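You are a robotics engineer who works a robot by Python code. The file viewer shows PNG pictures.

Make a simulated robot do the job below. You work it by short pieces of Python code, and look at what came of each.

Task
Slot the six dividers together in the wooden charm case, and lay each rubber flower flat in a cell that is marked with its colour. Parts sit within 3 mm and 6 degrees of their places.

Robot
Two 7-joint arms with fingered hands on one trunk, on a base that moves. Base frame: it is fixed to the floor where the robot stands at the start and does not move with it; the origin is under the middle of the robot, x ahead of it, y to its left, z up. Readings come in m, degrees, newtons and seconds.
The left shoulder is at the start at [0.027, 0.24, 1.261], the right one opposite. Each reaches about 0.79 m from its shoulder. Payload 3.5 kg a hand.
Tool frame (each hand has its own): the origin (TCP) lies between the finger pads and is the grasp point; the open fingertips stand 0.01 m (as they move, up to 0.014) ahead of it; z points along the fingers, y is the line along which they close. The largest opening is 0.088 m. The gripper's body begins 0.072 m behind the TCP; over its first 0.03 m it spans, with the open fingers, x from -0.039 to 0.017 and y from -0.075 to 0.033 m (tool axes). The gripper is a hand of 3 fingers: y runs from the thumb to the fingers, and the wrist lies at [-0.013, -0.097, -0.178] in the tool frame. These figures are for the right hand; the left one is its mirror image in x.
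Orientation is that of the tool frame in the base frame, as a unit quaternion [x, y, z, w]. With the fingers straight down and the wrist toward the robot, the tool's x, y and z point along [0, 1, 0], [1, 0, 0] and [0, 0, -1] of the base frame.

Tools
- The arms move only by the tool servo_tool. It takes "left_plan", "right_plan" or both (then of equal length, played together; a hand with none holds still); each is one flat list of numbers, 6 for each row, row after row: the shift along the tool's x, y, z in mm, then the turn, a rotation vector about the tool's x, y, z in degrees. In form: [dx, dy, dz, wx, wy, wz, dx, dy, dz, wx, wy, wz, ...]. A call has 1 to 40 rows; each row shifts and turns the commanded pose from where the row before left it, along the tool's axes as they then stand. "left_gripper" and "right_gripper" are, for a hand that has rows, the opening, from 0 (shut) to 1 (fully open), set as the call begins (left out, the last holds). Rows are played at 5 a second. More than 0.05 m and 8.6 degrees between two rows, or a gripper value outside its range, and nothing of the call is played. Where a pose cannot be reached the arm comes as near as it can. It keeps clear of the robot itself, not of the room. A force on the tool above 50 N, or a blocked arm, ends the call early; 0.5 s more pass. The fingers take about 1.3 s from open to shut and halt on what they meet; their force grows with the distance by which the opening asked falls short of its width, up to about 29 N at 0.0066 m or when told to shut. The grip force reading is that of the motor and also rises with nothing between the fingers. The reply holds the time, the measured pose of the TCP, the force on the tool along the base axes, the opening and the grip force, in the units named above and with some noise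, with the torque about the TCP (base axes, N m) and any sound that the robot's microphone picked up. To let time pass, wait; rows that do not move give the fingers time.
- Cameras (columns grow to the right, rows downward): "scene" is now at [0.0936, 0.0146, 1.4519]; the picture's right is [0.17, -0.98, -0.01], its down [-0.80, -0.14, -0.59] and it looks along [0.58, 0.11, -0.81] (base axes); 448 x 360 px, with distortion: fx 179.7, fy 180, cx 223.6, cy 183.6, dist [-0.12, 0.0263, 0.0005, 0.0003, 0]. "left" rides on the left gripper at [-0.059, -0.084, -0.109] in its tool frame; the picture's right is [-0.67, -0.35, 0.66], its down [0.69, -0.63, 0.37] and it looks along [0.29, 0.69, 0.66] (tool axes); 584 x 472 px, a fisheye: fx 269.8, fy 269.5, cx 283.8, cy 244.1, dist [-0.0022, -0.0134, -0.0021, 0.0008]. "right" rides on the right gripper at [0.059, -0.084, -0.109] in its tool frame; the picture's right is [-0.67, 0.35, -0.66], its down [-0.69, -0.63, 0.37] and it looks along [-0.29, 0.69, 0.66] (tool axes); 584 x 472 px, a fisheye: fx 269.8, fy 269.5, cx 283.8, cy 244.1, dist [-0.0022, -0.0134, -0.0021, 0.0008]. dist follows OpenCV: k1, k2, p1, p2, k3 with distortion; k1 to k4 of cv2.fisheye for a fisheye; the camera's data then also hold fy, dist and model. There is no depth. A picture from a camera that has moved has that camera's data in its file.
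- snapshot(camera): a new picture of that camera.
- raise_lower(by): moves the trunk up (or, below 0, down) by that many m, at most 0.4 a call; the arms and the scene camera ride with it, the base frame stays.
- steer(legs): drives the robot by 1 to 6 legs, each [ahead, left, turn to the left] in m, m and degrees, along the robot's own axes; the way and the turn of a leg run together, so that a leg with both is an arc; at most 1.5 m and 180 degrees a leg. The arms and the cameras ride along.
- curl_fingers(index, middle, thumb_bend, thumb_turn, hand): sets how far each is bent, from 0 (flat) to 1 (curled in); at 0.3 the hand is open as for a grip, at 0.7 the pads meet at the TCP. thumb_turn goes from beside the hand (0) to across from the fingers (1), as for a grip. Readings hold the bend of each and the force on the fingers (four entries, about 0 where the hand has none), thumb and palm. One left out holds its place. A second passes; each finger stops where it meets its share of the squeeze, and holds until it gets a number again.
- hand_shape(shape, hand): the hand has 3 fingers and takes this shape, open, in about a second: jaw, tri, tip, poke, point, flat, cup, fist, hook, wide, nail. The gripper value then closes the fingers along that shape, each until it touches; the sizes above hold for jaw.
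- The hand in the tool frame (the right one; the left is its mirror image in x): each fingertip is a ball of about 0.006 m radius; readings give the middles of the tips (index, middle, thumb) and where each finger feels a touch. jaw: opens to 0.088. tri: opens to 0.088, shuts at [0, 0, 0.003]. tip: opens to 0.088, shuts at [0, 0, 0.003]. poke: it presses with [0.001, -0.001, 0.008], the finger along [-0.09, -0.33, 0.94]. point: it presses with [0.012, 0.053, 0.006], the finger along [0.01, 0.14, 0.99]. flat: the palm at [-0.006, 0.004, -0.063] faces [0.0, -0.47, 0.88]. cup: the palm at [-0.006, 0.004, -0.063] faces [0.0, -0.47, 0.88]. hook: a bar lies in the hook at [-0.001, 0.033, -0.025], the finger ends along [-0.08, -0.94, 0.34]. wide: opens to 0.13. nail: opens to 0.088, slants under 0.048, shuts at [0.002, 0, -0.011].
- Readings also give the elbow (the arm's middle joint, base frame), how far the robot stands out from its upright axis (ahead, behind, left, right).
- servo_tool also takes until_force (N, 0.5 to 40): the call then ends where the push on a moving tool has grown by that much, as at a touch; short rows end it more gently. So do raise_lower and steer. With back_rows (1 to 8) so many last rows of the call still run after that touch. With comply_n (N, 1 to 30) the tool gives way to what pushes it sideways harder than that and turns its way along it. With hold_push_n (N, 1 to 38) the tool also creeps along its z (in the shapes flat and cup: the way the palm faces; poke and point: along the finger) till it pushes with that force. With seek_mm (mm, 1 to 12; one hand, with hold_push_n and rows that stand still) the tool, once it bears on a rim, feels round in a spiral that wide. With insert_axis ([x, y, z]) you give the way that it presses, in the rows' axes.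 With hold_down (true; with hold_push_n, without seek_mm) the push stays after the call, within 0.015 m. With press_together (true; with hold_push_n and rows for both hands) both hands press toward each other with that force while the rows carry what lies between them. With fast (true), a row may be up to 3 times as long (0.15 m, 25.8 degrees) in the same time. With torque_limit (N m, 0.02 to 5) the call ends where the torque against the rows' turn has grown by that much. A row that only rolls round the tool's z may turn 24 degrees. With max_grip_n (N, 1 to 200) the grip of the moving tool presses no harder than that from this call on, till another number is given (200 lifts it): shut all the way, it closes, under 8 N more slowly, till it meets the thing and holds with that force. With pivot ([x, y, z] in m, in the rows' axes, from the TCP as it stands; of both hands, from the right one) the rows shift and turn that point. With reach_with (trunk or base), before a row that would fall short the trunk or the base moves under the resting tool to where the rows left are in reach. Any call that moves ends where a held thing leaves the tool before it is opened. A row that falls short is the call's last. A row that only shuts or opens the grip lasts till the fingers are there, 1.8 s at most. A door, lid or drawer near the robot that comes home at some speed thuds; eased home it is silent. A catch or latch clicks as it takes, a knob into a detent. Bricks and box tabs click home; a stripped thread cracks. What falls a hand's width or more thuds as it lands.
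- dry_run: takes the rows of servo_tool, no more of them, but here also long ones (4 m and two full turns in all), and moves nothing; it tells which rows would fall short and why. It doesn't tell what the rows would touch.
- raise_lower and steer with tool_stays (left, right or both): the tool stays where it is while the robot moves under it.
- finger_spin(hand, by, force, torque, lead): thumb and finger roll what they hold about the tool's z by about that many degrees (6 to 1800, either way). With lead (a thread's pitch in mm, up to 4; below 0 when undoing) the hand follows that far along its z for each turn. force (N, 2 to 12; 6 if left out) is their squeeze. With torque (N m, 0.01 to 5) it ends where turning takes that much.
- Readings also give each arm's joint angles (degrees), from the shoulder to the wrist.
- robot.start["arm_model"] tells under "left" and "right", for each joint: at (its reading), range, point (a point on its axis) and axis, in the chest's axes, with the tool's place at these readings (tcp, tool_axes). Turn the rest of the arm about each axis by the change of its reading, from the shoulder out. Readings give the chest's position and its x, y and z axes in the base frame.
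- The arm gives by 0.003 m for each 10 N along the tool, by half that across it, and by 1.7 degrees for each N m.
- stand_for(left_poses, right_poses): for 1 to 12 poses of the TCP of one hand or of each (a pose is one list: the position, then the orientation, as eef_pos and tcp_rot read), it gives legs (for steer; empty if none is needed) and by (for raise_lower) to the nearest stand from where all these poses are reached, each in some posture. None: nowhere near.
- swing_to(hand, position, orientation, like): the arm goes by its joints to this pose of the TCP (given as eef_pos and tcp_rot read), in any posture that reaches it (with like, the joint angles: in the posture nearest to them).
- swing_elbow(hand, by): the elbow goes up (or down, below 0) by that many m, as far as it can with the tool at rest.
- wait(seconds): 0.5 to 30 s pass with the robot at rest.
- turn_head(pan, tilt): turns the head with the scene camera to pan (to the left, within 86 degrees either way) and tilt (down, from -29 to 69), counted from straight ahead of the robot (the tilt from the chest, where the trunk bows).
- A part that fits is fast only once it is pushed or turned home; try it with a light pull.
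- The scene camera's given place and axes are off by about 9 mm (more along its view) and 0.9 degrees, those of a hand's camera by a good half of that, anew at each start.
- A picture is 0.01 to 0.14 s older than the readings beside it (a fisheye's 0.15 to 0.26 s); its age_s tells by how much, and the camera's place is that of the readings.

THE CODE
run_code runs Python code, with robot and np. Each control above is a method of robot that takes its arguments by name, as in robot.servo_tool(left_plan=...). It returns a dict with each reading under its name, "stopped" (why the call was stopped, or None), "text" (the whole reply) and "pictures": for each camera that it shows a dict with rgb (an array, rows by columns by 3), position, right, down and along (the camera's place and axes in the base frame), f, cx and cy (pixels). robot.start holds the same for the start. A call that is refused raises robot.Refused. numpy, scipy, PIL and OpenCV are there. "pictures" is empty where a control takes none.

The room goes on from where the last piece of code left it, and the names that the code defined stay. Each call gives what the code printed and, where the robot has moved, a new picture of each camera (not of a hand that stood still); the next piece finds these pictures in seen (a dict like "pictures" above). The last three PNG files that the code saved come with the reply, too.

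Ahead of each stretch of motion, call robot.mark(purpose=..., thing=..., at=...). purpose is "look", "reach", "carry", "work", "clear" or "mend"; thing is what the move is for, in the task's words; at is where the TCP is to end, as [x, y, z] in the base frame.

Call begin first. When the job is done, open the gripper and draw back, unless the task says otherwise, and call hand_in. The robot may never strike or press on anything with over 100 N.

Request:
begin()

```text
The code runs in /workdir/runs/start0.
time: 0.0
left_eef_pos: [0.4386, 0.1618, 0.9436]
left_tcp_rot: [0.707, 0.707, -0.001, -0.001]
left_ft_force: [0.0, -0.2, 0.1]
left_torque: [0.04, -0.02, -0.01]
left_width: 0.0878
left_grip_force: 0.0
left_shape: jaw
left_bend: [0.3, 0.3, 0.3, 0.97]
left_finger forces: [0.0, 0.0, 0.0, 0.0, 0.0, 0.0]
left_fingertips: [[-0.0058, 0.0491, 0.0024], [0.0092, 0.0505, 0.003], [0.0004, -0.0498, 0.001]]
left_joint angles: [13.9, 7.7, -13.8, 118.9, 35.8, -113.1, 56.3]
left_elbow: [0.115, 0.2675, 0.9759]
right_eef_pos: [0.419, -0.1979, 1.0183]
right_tcp_rot: [0.708, 0.706, -0.001, -0.001]
right_ft_force: [0.2, -0.7, -0.7]
right_torque: [-0.01, -0.02, -0.01]
right_width: 0.0877
right_grip_force: 0.0
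right_shape: jaw
right_bend: [0.3, 0.3, 0.3, 0.97]
right_finger forces: [0.1, 0.0, 0.0, 0.0, 0.0, 0.0]
right_fingertips: [[0.005, 0.0488, 0.0013], [-0.0094, 0.0499, 0.0029], [0.0001, -0.0496, 0.0006]]
right_joint angles: [18.8, -6.6, 2.9, 129.8, 44.1, -137.8, 49.4]
right_elbow: [0.1337, -0.2016, 0.9833]
trunk travel left (down, up): [-0.336, 0.118]
robot x, y, heading: [0.0001, -0.0021, -0.2]
stands out: [0.502, 0.23, 0.328, 0.304]
chest position: [-0.0166, 0.0003, 1.2606]
chest axes: [[0.9992, 0.0, -0.0404], [0.0, 1.0, -0.0001], [0.0404, 0.0001, 0.9992]]
head pan, tilt: [10.0, 51.7]
at 0 s; pictures: scene, right, left
```

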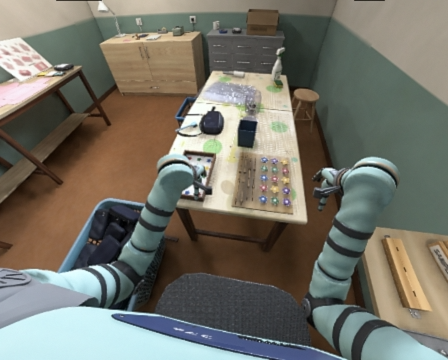

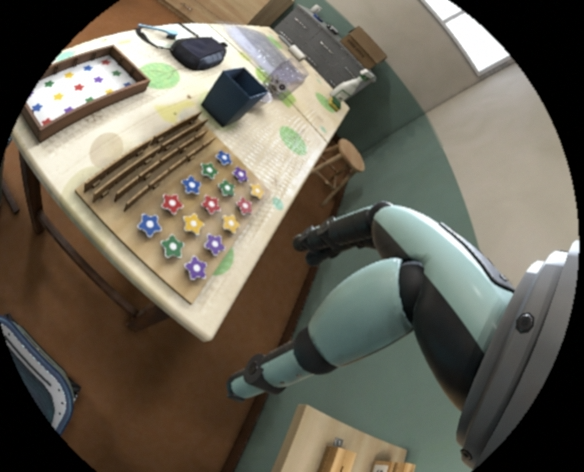

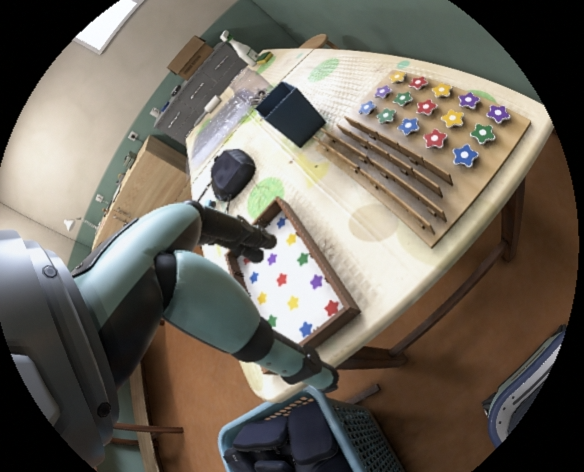

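```python
import numpy as np, cv2, os, json
from PIL import Image
print(os.getcwd())
S=robot.start
print({k:v for k,v in S.items() if k not in('pictures','text')})
for c,p in S['pictures'].items():
    print(c,{k:v for k,v in p.items() if k!='rgb'})
def save(img,name,scale=1,box=None):
    im=img
    if box: im=img[box[1]:box[3],box[0]:box[2]]
    im=cv2.resize(im,None,fx=scale,fy=scale,interpolation=cv2.INTER_CUBIC)
    Image.fromarray(im).save(name)
save(S['pictures']['scene']['rgb'],'s.png',6,(150,110,330,240))
save(S['pictures']['right']['rgb'],'r.png',4,(0,20,320,330))
save(S['pictures']['left']['rgb'],'l.png',4,(210,50,560,380))
```

```text
/workdir/runs/start0
{'stopped': None, 'time': 0.0, 'left_eef_pos': [0.4386, 0.1618, 0.9436], 'left_tcp_rot': [0.707, 0.707, -0.001, -0.001], 'left_ft_force': [0.0, -0.2, 0.1], 'left_torque': [0.04, -0.02, -0.01], 'left_width': 0.0878, 'left_grip_force': 0.0, 'left_shape': 'jaw', 'left_bend': [0.3, 0.3, 0.3, 0.97], 'left_finger forces': [0.0, 0.0, 0.0, 0.0, 0.0, 0.0], 'left_fingertips': [[-0.0058, 0.0491, 0.0024], [0.0092, 0.0505, 0.003], [0.0004, -0.0498, 0.001]], 'left_joint angles': [13.9, 7.7, -13.8, 118.9, 35.8, -113.1, 56.3], 'left_elbow': [0.115, 0.2675, 0.9759], 'right_eef_pos': [0.419, -0.1979, 1.0183], 'right_tcp_rot': [0.708, 0.706, -0.001, -0.001], 'right_ft_force': [0.2, -0.7, -0.7], 'right_torque': [-0.01, -0.02, -0.01], 'right_width': 0.0877, 'right_grip_force': 0.0, 'right_shape': 'jaw', 'right_bend': [0.3, 0.3, 0.3, 0.97], 'right_finger forces': [0.1, 0.0, 0.0, 0.0, 0.0, 0.0], 'right_fingertips': [[0.005, 0.0488, 0.0013], [-0.0094, 0.0499, 0.0029], [0.0001, -0.0496, 0.0006]], 'right_joint angles': [18.8, -6.6, 2.9, 129.8, 44.1, -137.8, 49.4], 'right_elbow': [0.1337, -0.2016, 0.9833], 'trunk travel left (down, up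)': [-0.336, 0.118], 'robot x, y, heading': [0.0001, -0.0021, -0.2], 'stands out': [0.502, 0.23, 0.328, 0.304], 'chest position': [-0.0166, 0.0003, 1.2606], 'chest axes': [[0.9992, 0.0, -0.0404], [0.0, 1.0, -0.0001], [0.0404, 0.0001, 0.9992]], 'head pan, tilt': [10.0, 51.7], 'arm_model': {'left': {'at': [13.93, 7.74, -13.81, 118.85, 35.79, -113.14, 56.33], 'range': [[-66.0, 170.0], [-23.0, 147.0], [-147.0, 147.0], [2.0, 144.0], [-164.0, 164.0], [-164.0, 164.0], [-172.0, 172.0]], 'point': [[0.038, 0.1728, 0.0012], [0.0428, 0.2401, 0.0017], [0.0644, 0.2515, -0.0852], [0.1417, 0.2692, -0.2827], [0.2249, 0.2382, -0.2465], [0.3613, 0.1743, -0.1236], [0.3962, 0.1744, -0.1661]], 'axis': [[0.0005, -0.9553, -0.2956], [0.9702, -0.0712, 0.2315], [-0.239, -0.1262, 0.9628], [-0.2698, -0.9439, -0.1907], [-0.7016, 0.3283, -0.6324], [-0.8744, -0.4802, -0.0701], [-0.6339, -0.0003, 0.7734]], 'slides': [False, False, False, False, False, False, False], 'tcp': [0.4654, 0.1617, -0.2973], 'tool_axes': [[-0.0002, 1.0, 0.0002], [0.9992, 0.0002, 0.0408], [0.0408, 0.0002, -0.9992]]}, 'right': {'at': [18.76, -6.62, 2.94, 129.82, 44.11, -137.82, 49.42], 'range': [[-66.0, 170.0], [-23.0, 147.0], [-147.0, 147.0], [2.0, 144.0], [-164.0, 164.0], [-164.0, 164.0], [-172.0, 172.0]], 'point': [[0.038, -0.1732, 0.0011], [0.0444, -0.2402, 0.0021], [0.0711, -0.2285, -0.0834], [0.1609, -0.1999, -0.2741], [0.2346, -0.2007, -0.2127], [0.3399, -0.2102, -0.0496], [0.3748, -0.2102, -0.0921]], 'axis': [[-0.0005, -0.9554, 0.2954], [-0.9464, -0.095, -0.3087], [0.2956, 0.1298, -0.9464], [0.0813, -0.9905, -0.1105], [0.5417, -0.0492, 0.8391], [0.8257, -0.5633, 0.03], [0.634, 0.0002, -0.7734]], 'slides': [False, False, False, False, False, False, False], 'tcp': [0.444, -0.1975, -0.2233], 'tool_axes': [[-0.0001, 1.0, 0.0002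], [0.9992, 0.0001, 0.0409], [0.0409, 0.0002, -0.9992]]}}}
scene {'position': array([0.0936, 0.0146, 1.4519]), 'right': array([ 0.1734, -0.9848, -0.0069]), 'down': array([-0.7972, -0.1362, -0.5882]), 'along': array([ 0.5783,  0.1075, -0.8087]), 'f': 179.7, 'cx': 223.6, 'cy': 183.6, 'fy': 180.0, 'dist': array([-0.12  ,  0.0263,  0.0005,  0.0003,  0.    ]), 'model': 'radial', 'age_s': 0.034}
right {'position': array([ 0.3356, -0.139 ,  1.1267]), 'right': array([ 0.349 , -0.6706,  0.6545]), 'down': array([-0.6292, -0.6853, -0.3666]), 'along': array([ 0.6944, -0.2839, -0.6612]), 'f': 269.8, 'cx': 283.8, 'cy': 244.1, 'fy': 269.5, 'dist': array([-0.0022, -0.0134, -0.0021,  0.0008]), 'model': 'fisheye', 'age_s': 0.245}
left {'position': array([0.3535, 0.1036, 1.053 ]), 'right': array([-0.349 , -0.6698, -0.6554]), 'down': array([-0.6291,  0.6858, -0.3658]), 'along': array([ 0.6945,  0.2847, -0.6608]), 'f': 269.8, 'cx': 283.8, 'cy': 244.1, 'fy': 269.5, 'dist': array([-0.0022, -0.0134, -0.0021,  0.0008]), 'model': 'fisheye', 'age_s': 0.235}
at 0 s; pictures: s.png, r.png, l.png
```

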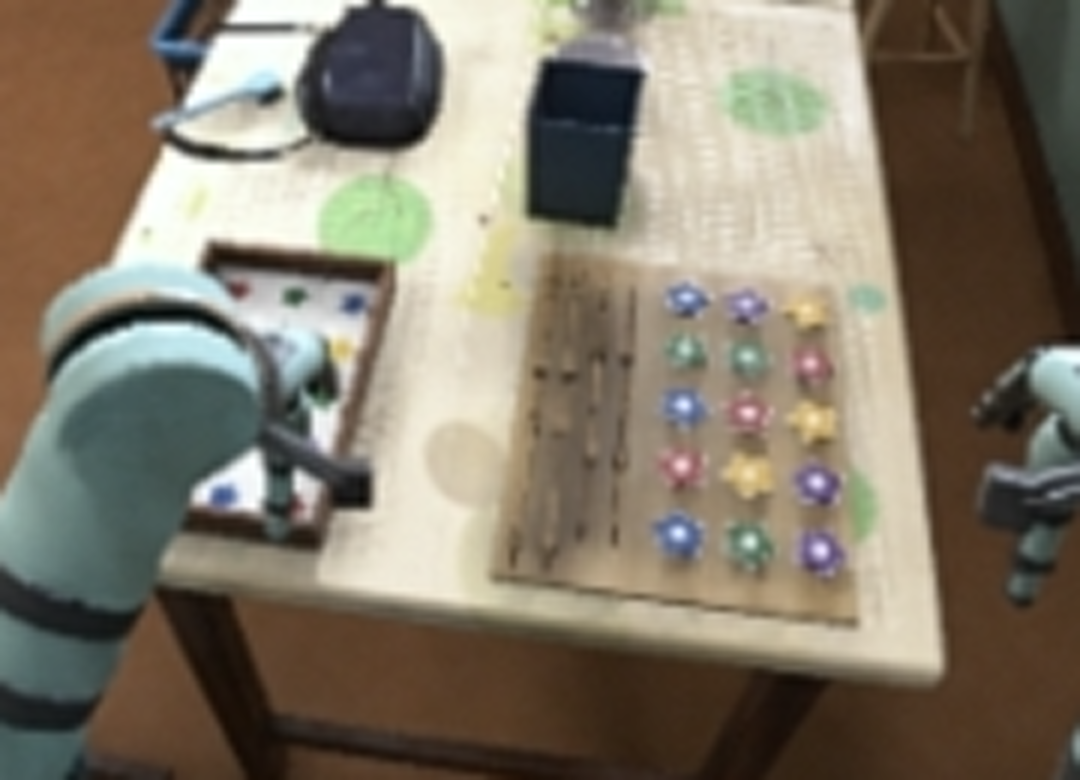

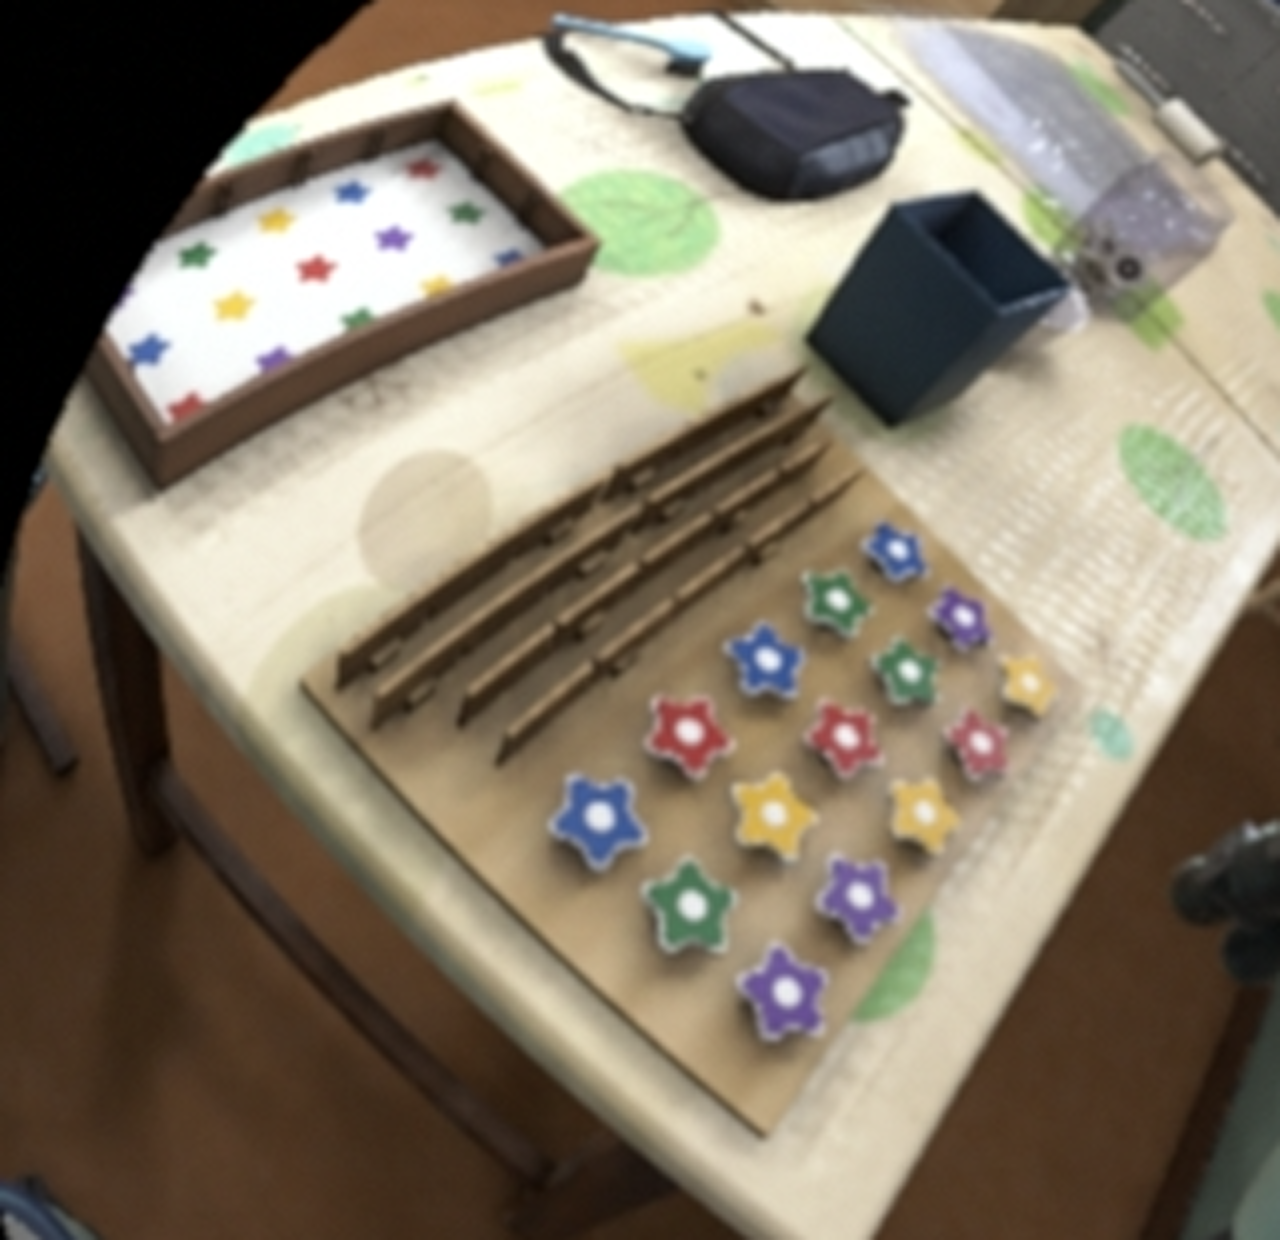

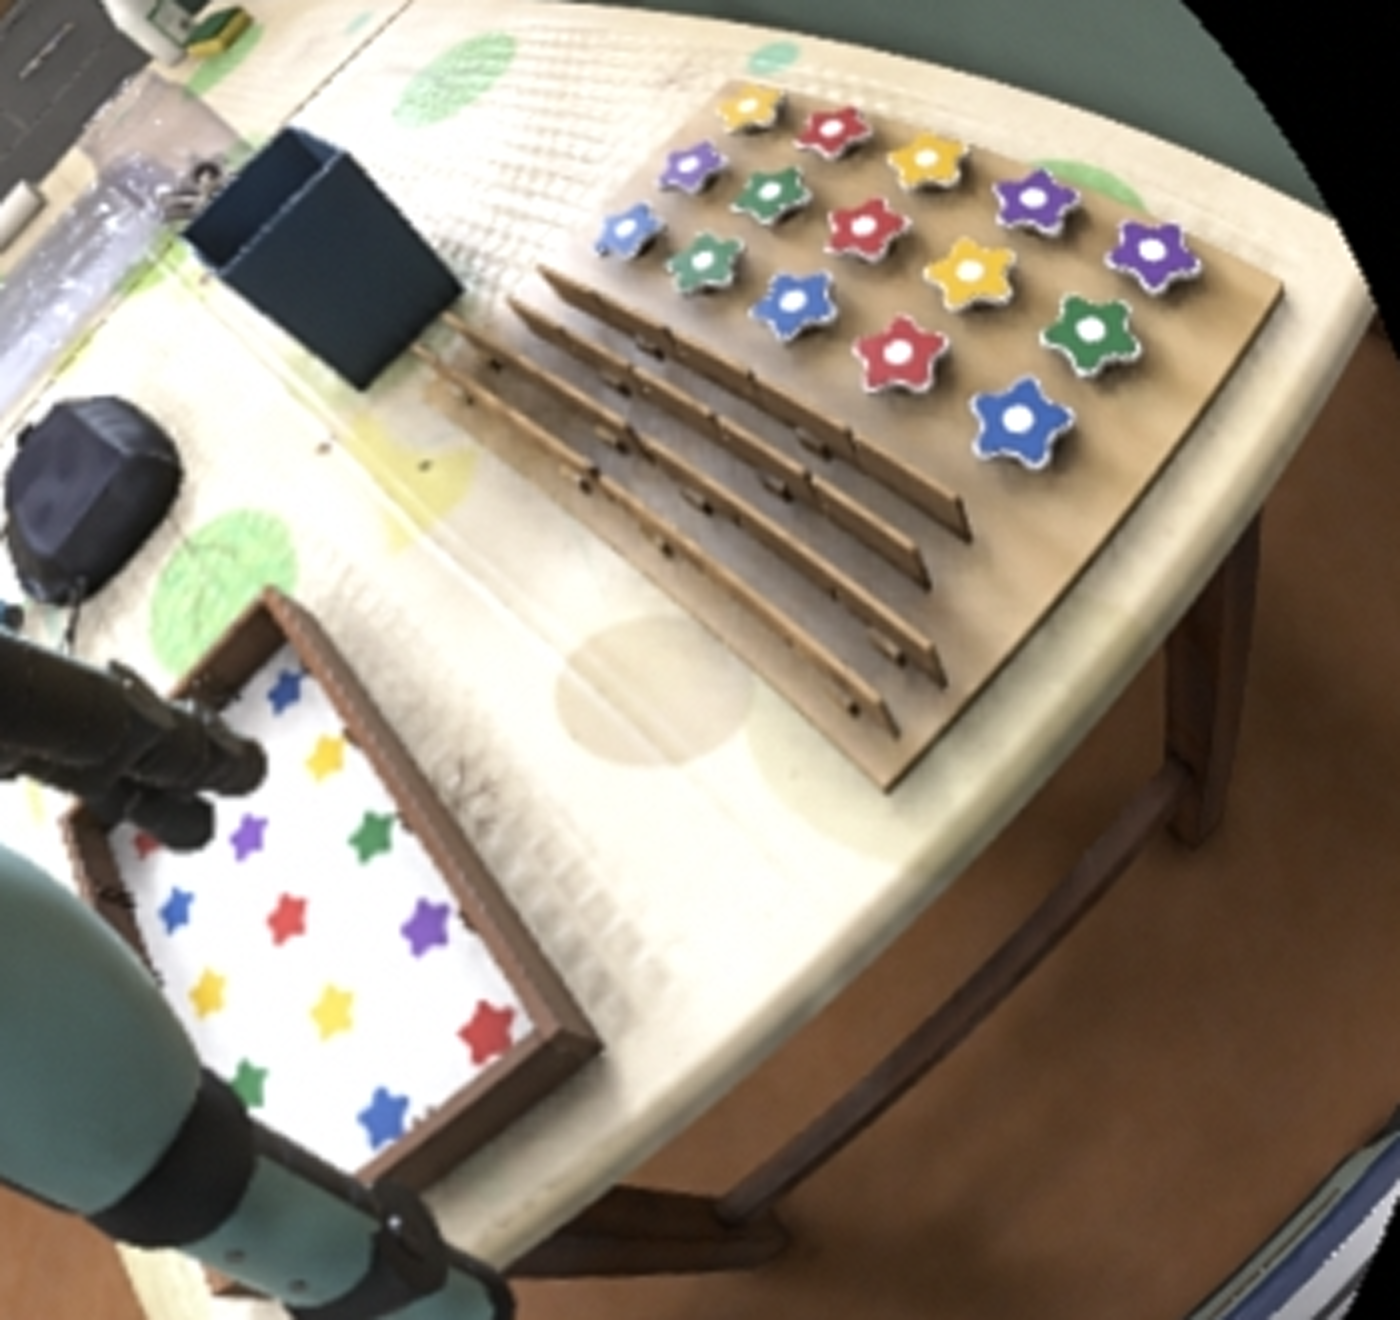

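```python
from scipy.spatial.transform import Rotation as Rot
from scipy.optimize import least_squares
def camR(p): 
    R=np.array([p['right'],p['down'],p['along']],float)
    u,s,vt=np.linalg.svd(R); return u@vt
def proj(p,P):
    P=np.atleast_2d(np.asarray(P,float))
    c=(P-np.asarray(p['position']))@camR(p).T
    d=p['dist']
    if p['model']=='fisheye':
        r=np.hypot(c[:,0],c[:,1]); th=np.arctan2(r,c[:,2])
        td=th*(1+d[0]*th**2+d[1]*th**4+d[2]*th**6+d[3]*th**8)
        x=c[:,0]/np.maximum(r,1e-12)*td; y=c[:,1]/np.maximum(r,1e-12)*td
    else:
        a=c[:,0]/c[:,2]; b=c[:,1]/c[:,2]; r2=a*a+b*b
        k=1+d[0]*r2+d[1]*r2**2+d[4]*r2**3
        x=a*k+2*d[2]*a*b+d[3]*(r2+2*a*a); y=b*k+d[2]*(r2+2*b*b)+2*d[3]*a*b
    return np.stack([p['f']*x+p['cx'],p['fy']*y+p['cy']],1)
def ray(p,uv):
    uv=np.atleast_2d(np.asarray(uv,float))
    K=np.array([[p['f'],0,p['cx']],[0,p['fy'],p['cy']],[0,0,1]])
    d=np.asarray(p['dist'],float)
    if p['model']=='fisheye':
        x=(uv[:,0]-p['cx'])/p['f']; y=(uv[:,1]-p['cy'])/p['fy']; td=np.hypot(x,y); th=td.copy()
        for i in range(20):
            f=th*(1+d[0]*th**2+d[1]*th**4+d[2]*th**6+d[3]*th**8)-td
            df=1+3*d[0]*th**2+5*d[1]*th**4+7*d[2]*th**6+9*d[3]*th**8
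            th-=f/df
        c=np.stack([x/np.maximum(td,1e-12)*np.sin(th),y/np.maximum(td,1e-12)*np.sin(th),np.cos(th)],1)
    else:
        n=cv2.undistortPointsIter(uv.reshape(-1,1,2),K,d,None,None,(3,50,1e-10)).reshape(-1,2)
        c=np.concatenate([n,np.ones((len(n),1))],1); c/=np.linalg.norm(c,axis=1)[:,None]
    return c@camR(p)
def onz(p,uv,z):
    r=ray(p,uv); o=np.asarray(p['position']); return o+r*((z-o[2])/r[:,2])[:,None]
def tri(obs):
    A=np.zeros((3,3));b=np.zeros(3)
    for p,uv in obs:
        r=ray(p,uv)[0]; M=np.eye(3)-np.outer(r,r); A+=M; b+=M@np.asarray(p['position'])
    X=np.linalg.solve(A,b)
    return X,[np.round(proj(p,X)[0]-np.asarray(uv),1) for p,uv in obs]
def ortho(p,z,x0,x1,y0,y1,res=0.0005,grid=0.05):
    xs=np.arange(x1,x0,-res); ys=np.arange(y1,y0,-res)
    Y,X=np.meshgrid(ys,xs)
    P=np.stack([X.ravel(),Y.ravel(),np.full(X.size,z)],1)
    uv=proj(p,P).reshape(X.shape+(2,)).astype(np.float32)
    im=cv2.remap(p['rgb'],uv[...,0],uv[...,1],cv2.INTER_CUBIC)
    if grid:
        im=im.copy()
        for x in np.arange(np.ceil(x0/grid)*grid,x1,grid):
            r=int(round((x1-x)/res)); cv2.line(im,(0,r),(12,r),(255,0,0),1); cv2.putText(im,'%.3f'%x,(14,r+4),0,0.4,(255,0,0),1)
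        for y in np.arange(np.ceil(y0/grid)*grid,y1,grid):
            c=int(round((y1-y)/res)); cv2.line(im,(c,0),(c,12),(255,0,0),1); cv2.putText(im,'%.3f'%y,(c-20,24),0,0.4,(255,0,0),1)
    return im
P0=S['pictures']
Rp=lambda x,y:((x+.5)/4-.5,(y+.5)/4-.5+20)
Lp=lambda x,y:((x+.5)/4-.5+210,(y+.5)/4-.5+50)
Sp=lambda x,y:((x+.5)/6-.5+150,(y+.5)/6-.5+110)
pts={'blue00':((599,817),(1019,419),(678,534)),'green':((692,906),(1091,329),(749,542)),'purple':((786,991),(1151,250),(819,550)),
'bluefar':((897,549),(625,229),(686,297)),'yellowfar':((1029,682),(748,105),(806,312)),
'boardNL':((302,683),(888,790),(494,577)),'boardNR':((766,1135),(1283,290),(857,622)),
'caseNRtop':((165,440),(590,1040),None),'caseFRtop':((598,242),(272,587),(396,260)),'casegreen':((357,320),(371,836),None),'casered':((316,269),(287,918),None),'caseblue':((148,351),(383,1116),(222,494))}
for k,(r,l,s) in pts.items():
    o=[(P0['right'],Rp(*r)),(P0['left'],Lp(*l))]
    print(k,*tri(o))
    if s: print('    ',*tri(o+[(P0['scene'],Sp(*s))]))
```

```text
blue00 [ 0.57106028 -0.08017344  0.70724755] [array([-0.1,  0.1]), array([-0.1, -0.1])]
     [ 0.57123546 -0.08323094  0.70618736] [array([1. , 1.5]), array([ 1., -1.]), array([-1.1, -0.3])]
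green [ 0.57265247 -0.13722795  0.70681372] [array([-0.,  0.]), array([-0., -0.])]
     [ 0.57375796 -0.14095197  0.70455381] [array([1.4, 1.5]), array([ 0.8, -0.7]), array([-1.1, -0.2])]
purple [ 0.57410585 -0.19351092  0.70676151] [array([-0.,  0.]), array([-0., -0.])]
     [ 0.57610923 -0.19822981  0.70320761] [array([1.7, 1.6]), array([ 0.5, -0.5]), array([-1.2, -0.2])]
bluefar [ 0.83737343 -0.0740064   0.70663835] [array([-0.4,  0.5]), array([-0.6, -0.4])]
     [ 0.83664664 -0.07739046  0.70700441] [array([0.5, 1.6]), array([ 0.5, -1.4]), array([-1.1, -0.2])]
yellowfar [ 0.83990476 -0.18813044  0.70670318] [array([-0.3,  0.4]), array([-0.5, -0.3])]
     [ 0.84155293 -0.19255366  0.70460543] [array([0.7, 1.8]), array([ 0.6, -0.9]), array([-1.2, -0.4])]
boardNL [0.51557042 0.06390372 0.68948124] [array([-0.3,  0.3]), array([-0.3, -0.3])]
     [0.51360297 0.05973925 0.69381734] [array([0.3, 1.2]), array([ 1.9, -2.6]), array([-1.3, -0.2])]
boardNR [ 0.52210174 -0.22778124  0.68813802] [array([-0.2,  0.3]), array([-0.3, -0.3])]
     [ 0.52422161 -0.23290885  0.68442144] [array([1.8, 1.7]), array([-0.1, -0.9]), array([-1.2,  0. ])]
caseNRtop [0.5093983  0.19662654 0.73013085] [array([-2.3,  2.4]), array([-2.8, -3.3])]
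caseFRtop [0.81858129 0.20498916 0.72504966] [array([-0.6,  0.8]), array([-1. , -0.6])]
     [0.8097483  0.19780215 0.73273162] [array([-0.3,  0.9]), array([ 0.2, -2.8]), array([-1. ,  0.2])]
casegreen [0.66402832 0.23788806 0.70016126] [array([-0.2,  0.3]), array([-0.4, -0.3])]
casered [0.66990968 0.29880775 0.69360933] [array([-0.3,  0.4]), array([-0.5, -0.4])]
caseblue [0.55279263 0.29894737 0.69279445] [array([-0.1,  0.1]), array([-0.1, -0.1])]
     [0.54797956 0.29096661 0.70179409] [array([-0.4, -0.1]), array([ 1.2, -1.2]), array([-0.4, -0.1])]
at 0 s; pictures: none, as the robot has not moved
```

```python
Image.fromarray(ortho(P0['right'],0.707,0.48,0.92,-0.26,0.42,0.0005)).save('r.png')
Image.fromarray(ortho(P0['left'],0.707,0.48,0.92,-0.26,0.42,0.0005)).save('l.png')
Image.fromarray(ortho(P0['scene'],0.707,0.48,0.92,-0.26,0.42,0.0005)).save('s.png')
```

```text
at 0 s; pictures: r.png, l.png, s.png
```

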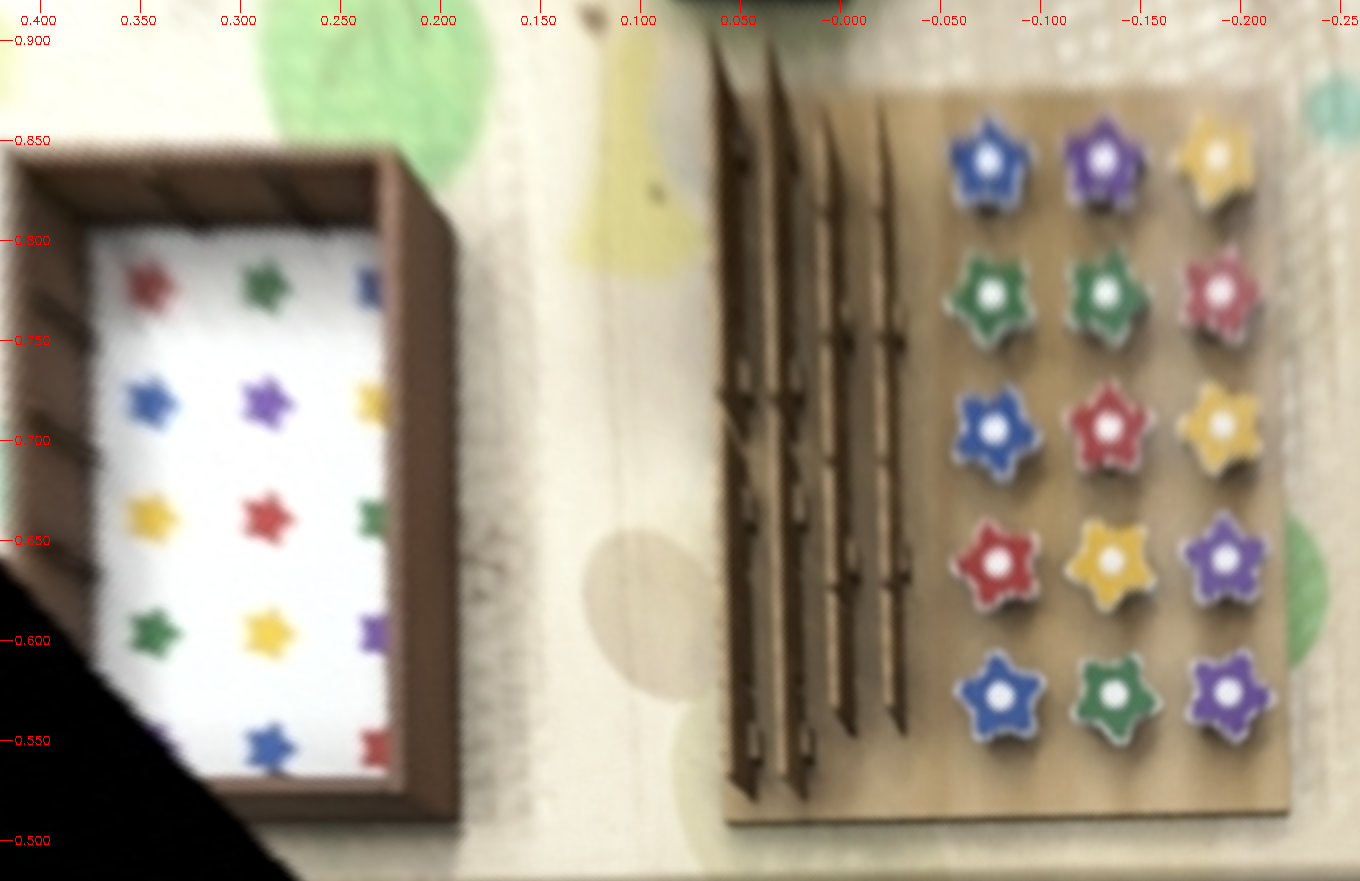

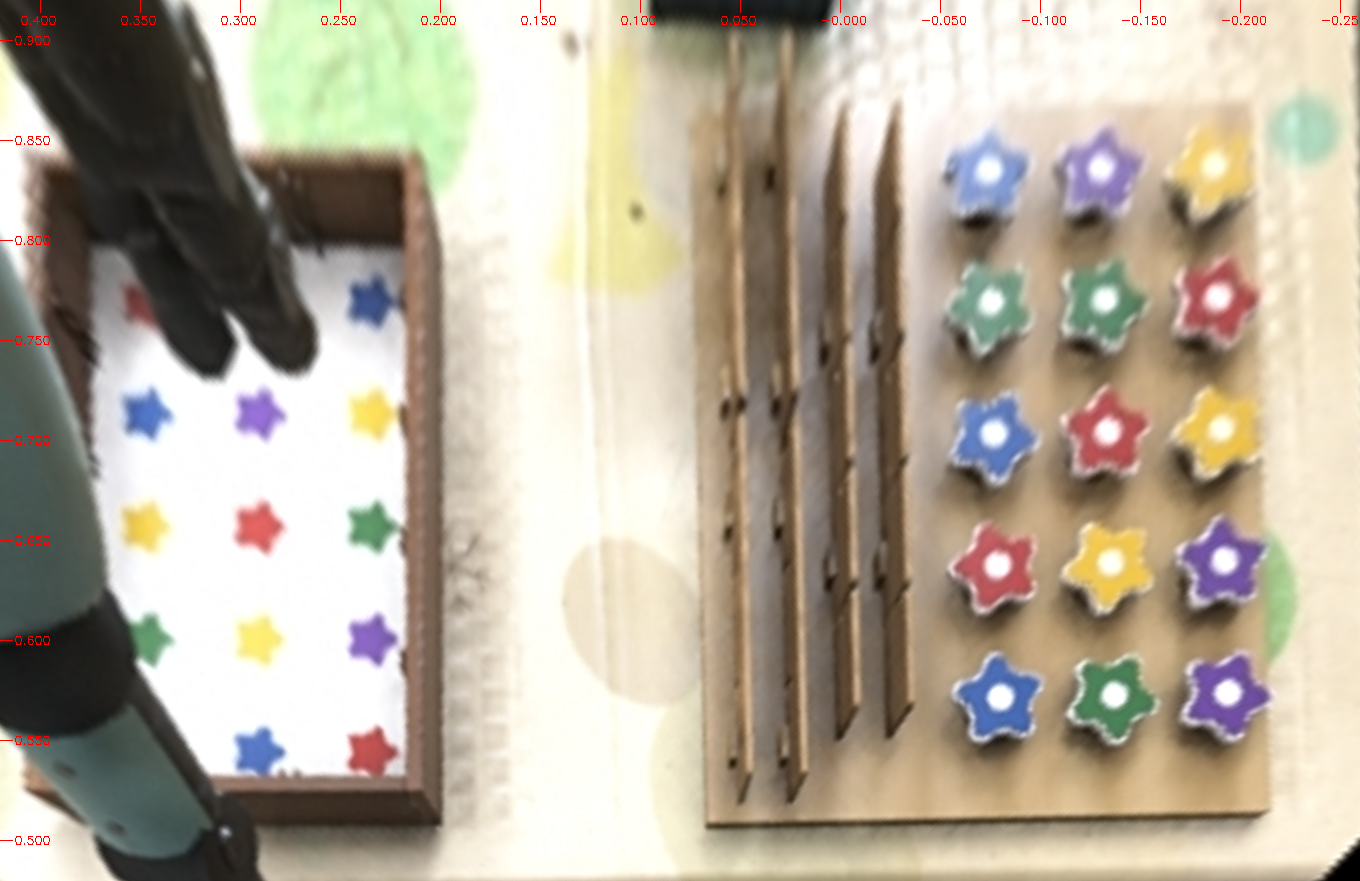

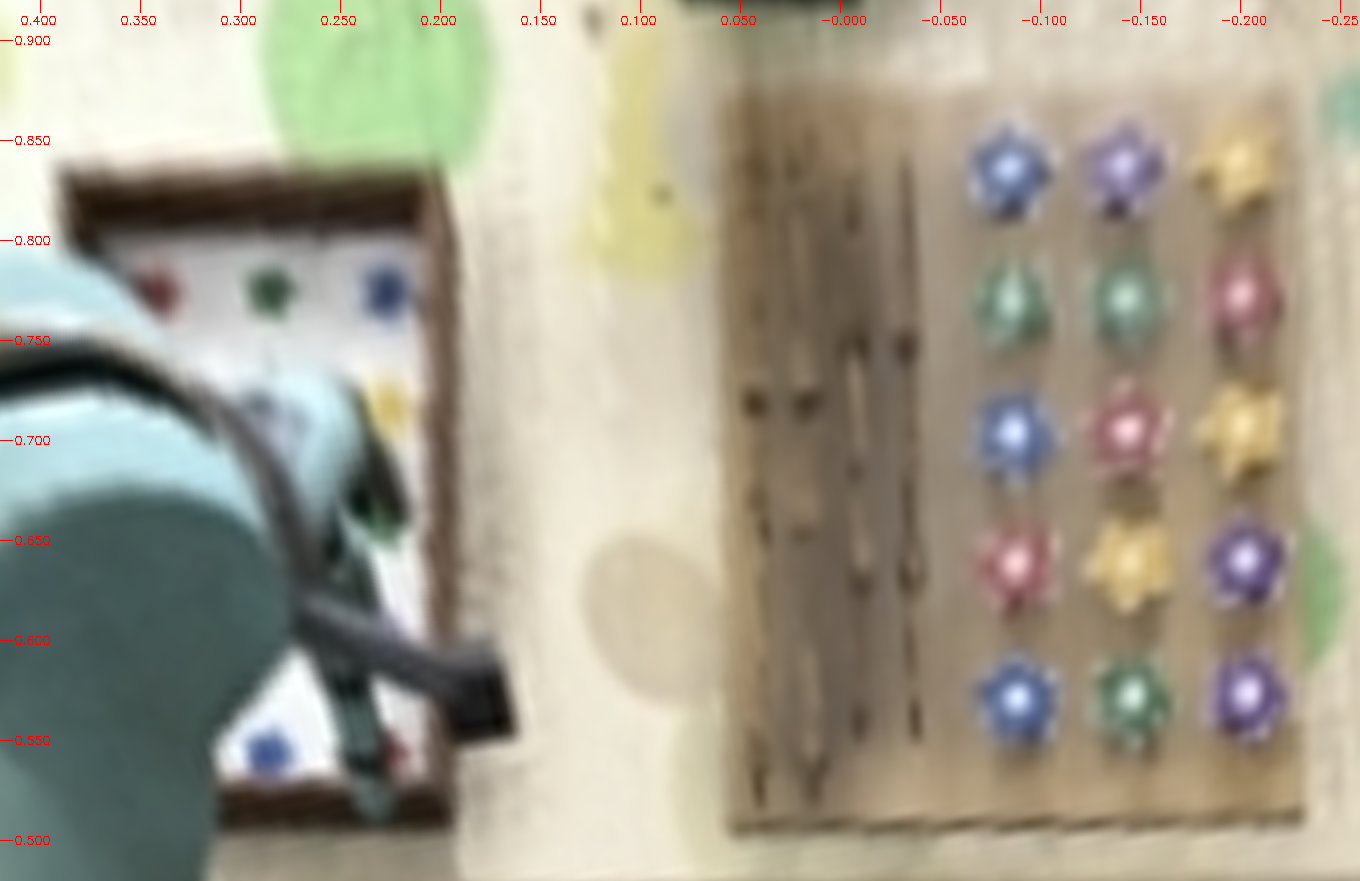

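```python
Image.fromarray(ortho(P0['scene'],0.0,-0.3,1.3,-1.0,1.2,0.002,0.1)).save('s.png')
save(P0['scene']['rgb'],'s2.png',3)
def Rdown(yaw):
    return Rot.from_euler('z',yaw,degrees=True).as_matrix()@np.array([[0,1,0],[1,0,0],[0,0,-1.]])
def pose(p,yaw): return list(map(float,p))+list(map(float,Rot.from_matrix(Rdown(yaw)).as_quat()))
L=[pose([0.69,-0.025,0.71],-90),pose([0.69,0.33,0.71],-90),pose([0.77,0.03,0.71],-90),pose([0.6,0.03,0.71],-90),pose([0.76,0.3,0.71],0),pose([0.58,0.3,0.71],0)]
print(robot.stand_for(left_poses=L))
Rr=[pose([0.84,-0.19,0.70],20),pose([0.57,-0.19,0.70],20),pose([0.79,0.36,0.70],45),pose([0.55,0.36,0.70],45)]
print(robot.stand_for(right_poses=Rr))
print(robot.stand_for(left_poses=L,right_poses=Rr))
L2=[pose([0.84,-0.19,0.70],-45),pose([0.57,-0.19,0.70],-45),pose([0.79,0.36,0.70],-45),pose([0.55,0.36,0.70],-45)]
print(robot.stand_for(left_poses=L+L2))
```

```text
{'stopped': None, 'text': 'legs: [[0.15, -0.075, 0.0], [0.0, 0.0, -15.0]]\nby: -0.3', 'legs': [[0.15, -0.075, 0.0], [0.0, 0.0, -15.0]], 'by': -0.3, 'pictures': {}}
{'stopped': None, 'text': 'legs: [[0.225, 0.225, 0.0], [0.0, 0.0, 15.0]]\nby: -0.2', 'legs': [[0.225, 0.225, 0.0], [0.0, 0.0, 15.0]], 'by': -0.2, 'pictures': {}}
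{'stopped': None, 'text': 'legs: None\nby: None', 'legs': None, 'by': None, 'pictures': {}}
{'stopped': None, 'text': 'legs: [[0.15, -0.075, 0.0], [0.0, 0.0, -15.0]]\nby: -0.3', 'legs': [[0.15, -0.075, 0.0], [0.0, 0.0, -15.0]], 'by': -0.3, 'pictures': {}}
at 0 s; pictures: scene, s.png, s2.png
```

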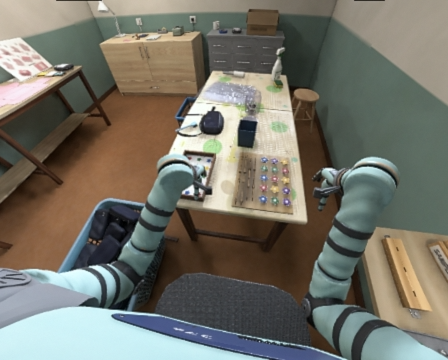

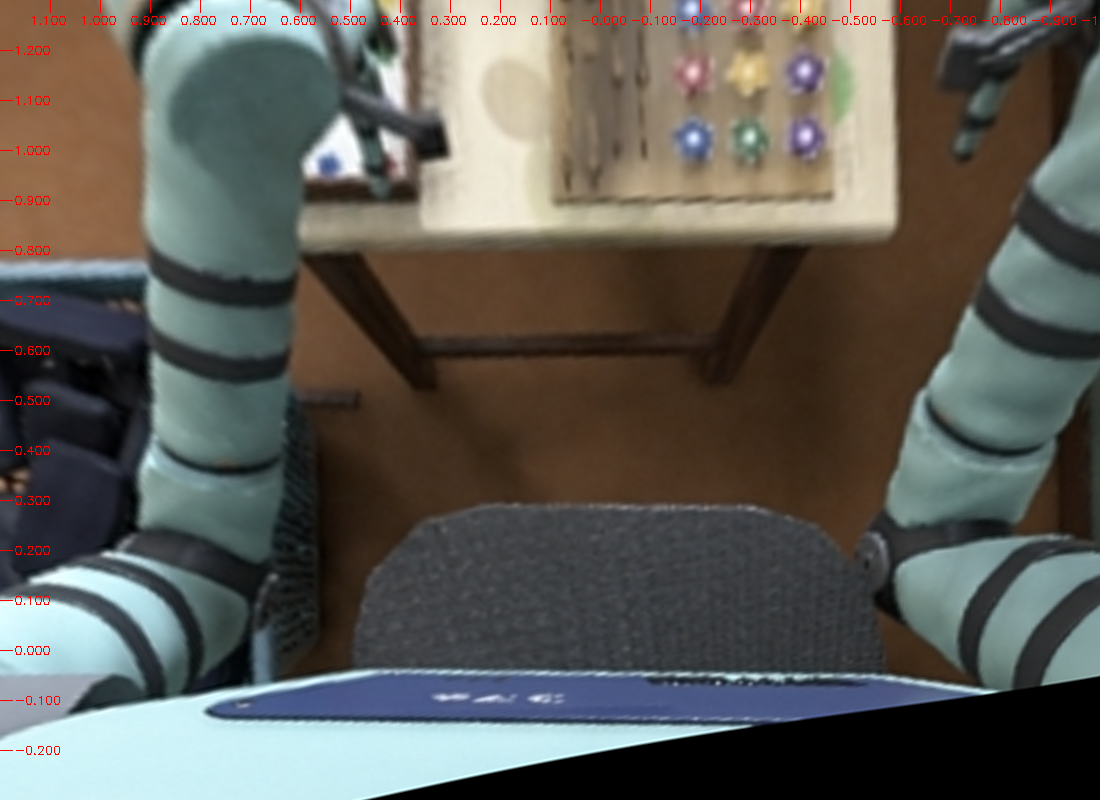

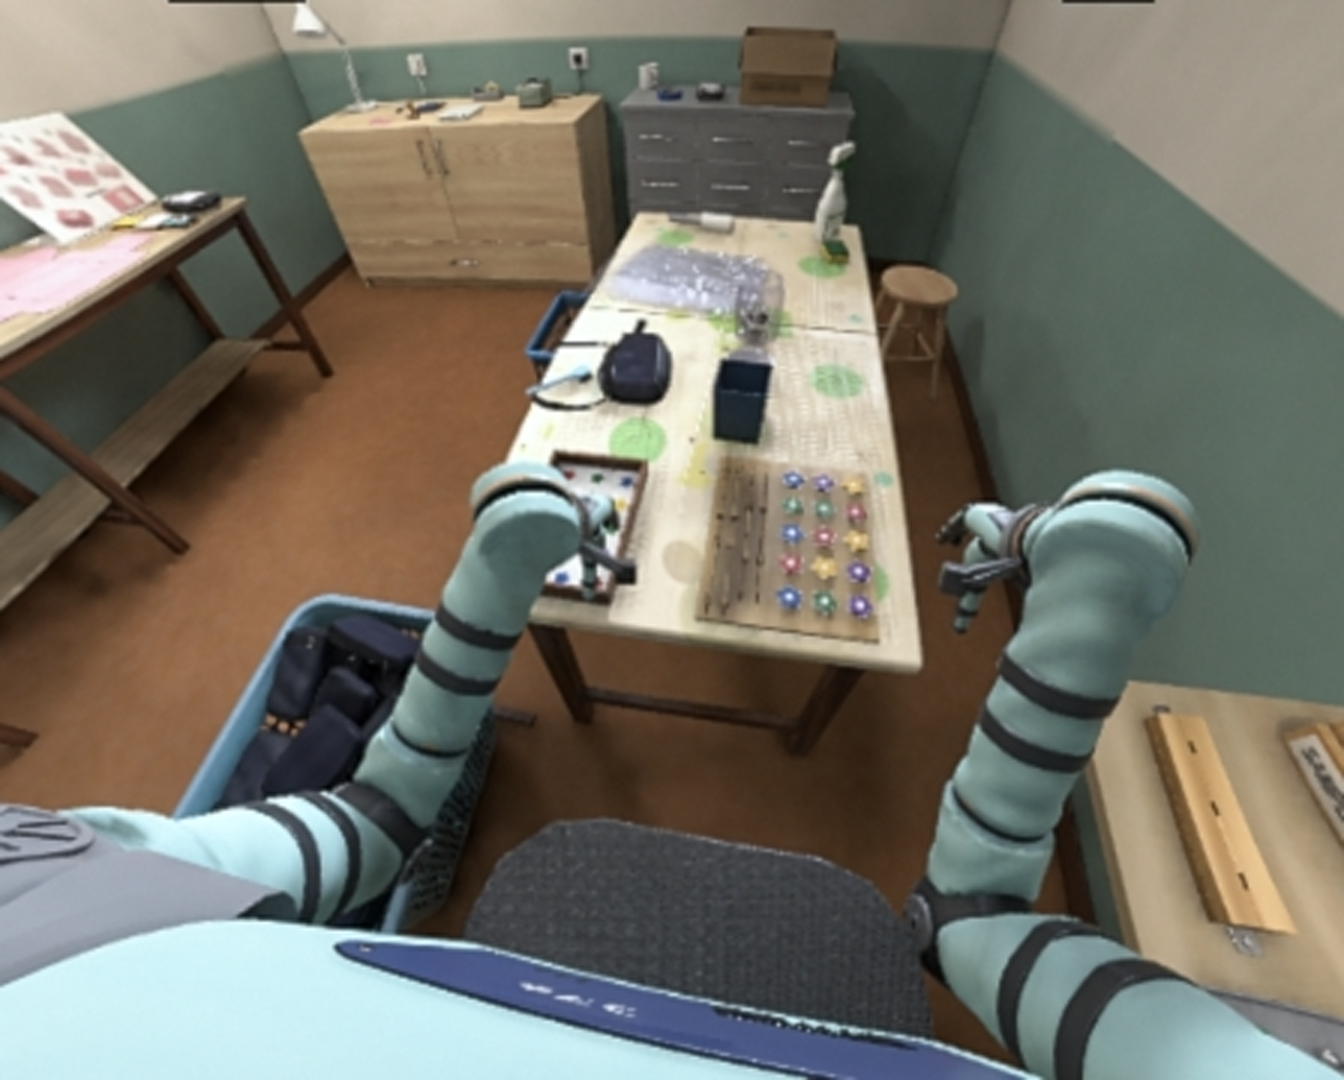

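```python
for z in (0.4,0.5,0.6,0.7,0.8): print(z,onz(P0['scene'],[(377,228),(362,260),(385,320)],z).round(3).tolist())
print('basket',[onz(P0['scene'],[(145,203),(165,240),(135,300)],z).round(3).tolist() for z in (0.3,0.45)])
print('base',tri([(P0['left'],(487,412)),(P0['scene'],(262,283))]), tri([(P0['right'],(76,392)),(P0['scene'],(190,275))]))
for yaws in [(-18,-90),(0,-70),(-20,-60),(18,-54)]:
    LL=[pose([0.84,-0.19,0.70],yaws[0]),pose([0.84,-0.19,0.70],yaws[1]),pose([0.57,-0.19,0.70],yaws[0]),pose([0.57,-0.19,0.78],yaws[1]),
        pose([0.79,0.36,0.70],-18),pose([0.55,0.36,0.78],-18),pose([0.58,0.30,0.78],0),pose([0.76,0.30,0.70],0),
        pose([0.67,0.33,0.78],-90),pose([0.79,0.05,0.71],-90),pose([0.6,0.05,0.78],-90),pose([0.69,-0.025,0.71],-90)]
    print(yaws,robot.stand_for(left_poses=LL)['text'])
```

```text
0.4 [[0.661, -0.906, 0.4], [0.436, -0.746, 0.4], [0.144, -0.799, 0.4]]
0.5 [[0.607, -0.818, 0.5], [0.403, -0.674, 0.5], [0.139, -0.722, 0.5]]
0.6 [[0.553, -0.731, 0.6], [0.371, -0.602, 0.6], [0.135, -0.644, 0.6]]
0.7 [[0.499, -0.643, 0.7], [0.338, -0.529, 0.7], [0.13, -0.567, 0.7]]
0.8 [[0.445, -0.556, 0.8], [0.306, -0.457, 0.8], [0.125, -0.49, 0.8]]
basket [[[0.64, 0.721, 0.3], [0.4, 0.469, 0.3], [0.025, 0.524, 0.3]], [[0.568, 0.629, 0.45], [0.36, 0.41, 0.45], [0.034, 0.458, 0.45]]]
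base (array([0.24624626, 0.02094648, 0.8969289 ]), [array([157.5, -42.5]), array([-30.5, -32.3])]) (array([ 0.2319166 , -0.03215925,  1.14876307]), [array([-514.6, -272. ]), array([ 73.6, -50.1])])
(-18, -90) legs: [[0.225, -0.075, 0.0], [0.0, 0.0, -15.0]]
by: -0.2
(0, -70) legs: [[0.225, -0.15, 0.0], [0.0, 0.0, -15.0]]
by: -0.2
(-20, -60) legs: [[0.225, -0.075, 0.0], [0.0, 0.0, -15.0]]
by: -0.2
(18, -54) legs: [[0.15, -0.075, 0.0], [0.0, 0.0, -15.0]]
by: -0.3
at 0 s; pictures: scene
```

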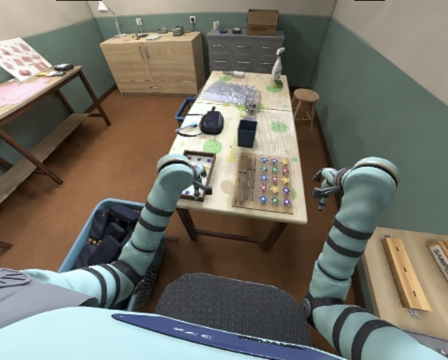

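```python
print('side corner',tri([(P0['right'],(302,405)),(P0['scene'],(377,228))]))
a=ortho(P0['right'],0.25,-0.1,0.8,-0.7,0.7,0.002,0.1); b=ortho(P0['left'],0.25,-0.1,0.8,-0.7,0.7,0.002,0.1); c=ortho(P0['scene'],0.25,-0.1,0.8,-0.7,0.7,0.002,0.1)
Image.fromarray(np.concatenate([a,b,c],0)).save('s.png')
```

```text
side corner (array([ 0.52957978, -0.67927885,  0.60249128]), [array([13.9,  1.4]), array([-7.6,  2.7])])
at 0 s; pictures: s.png
```

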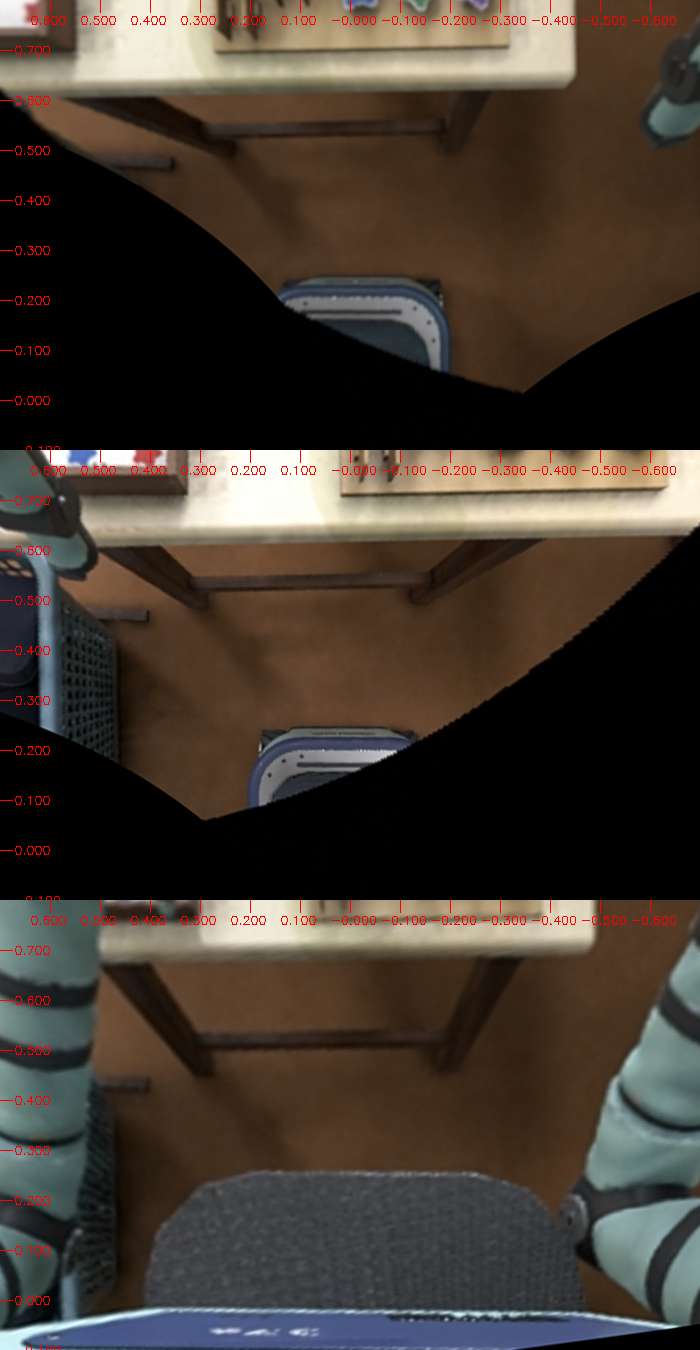

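```python
LOG=[]
def brief(r,h='left'):
    ks=['stopped','time',h+'_eef_pos',h+'_tcp_rot',h+'_ft_force',h+'_torque',h+'_width',h+'_grip_force',h+'_joint angles']
    print({k.replace(h+'_',''):r.get(k) for k in ks})
robot.mark(purpose="reach",thing="first long divider",at=[0.666,-0.047,0.794])
r=robot.raise_lower(by=-0.15)
print(r['text'])
s=robot.snapshot(camera='left'); print(s.keys()); print(s['text'])
```

```text
time: 2.4
left_eef_pos: [0.4379, 0.1618, 0.7949]
left_tcp_rot: [0.707, 0.707, 0.0, -0.002]
left_ft_force: [0.4, 0.2, 0.2]
left_torque: [-0.01, 0.02, 0.01]
left_width: 0.0878
left_grip_force: 0.0
left_shape: jaw
left_bend: [0.3, 0.3, 0.3, 0.97]
left_finger forces: [0.0, 0.1, 0.0, 0.1, 0.1, 0.0]
left_fingertips: [[-0.0058, 0.0491, 0.0024], [0.0092, 0.0505, 0.003], [0.0004, -0.0498, 0.001]]
left_joint angles: [17.5, 12.7, -16.1, 129.6, 40.4, -120.6, 65.3]
left_elbow: [0.1326, 0.2922, 0.8102]
right_eef_pos: [0.4196, -0.1983, 0.8688]
right_tcp_rot: [0.709, 0.706, -0.001, 0.0]
right_ft_force: [0.2, 0.1, -0.1]
right_torque: [-0.01, 0.01, -0.02]
right_width: 0.0878
right_grip_force: 0.0
right_shape: jaw
right_bend: [0.3, 0.3, 0.3, 0.97]
right_finger forces: [0.1, 0.1, 0.1, 0.1, 0.0, 0.0]
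right_fingertips: [[0.005, 0.0488, 0.0013], [-0.0094, 0.0499, 0.0029], [0.0001, -0.0496, 0.0006]]
right_joint angles: [23.6, 14.4, -6.4, 140.4, 69.8, -151.7, 83.4]
right_elbow: [0.1688, -0.3006, 0.8219]
trunk travel left (down, up): [-0.186, 0.268]
robot x, y, heading: [0.0001, -0.0021, -0.2]
stands out: [0.501, 0.23, 0.355, 0.361]
chest position: [0.0277, 0.0006, 1.1074]
chest axes: [[0.9818, 0.0, -0.1898], [0.0, 1.0, 0.0], [0.1898, 0.0, 0.9818]]
head pan, tilt: [10.0, 51.7]
dict_keys(['stopped', 'text', 'taken', 'pictures'])
taken
at 2 s; pictures: scene, right, left
```

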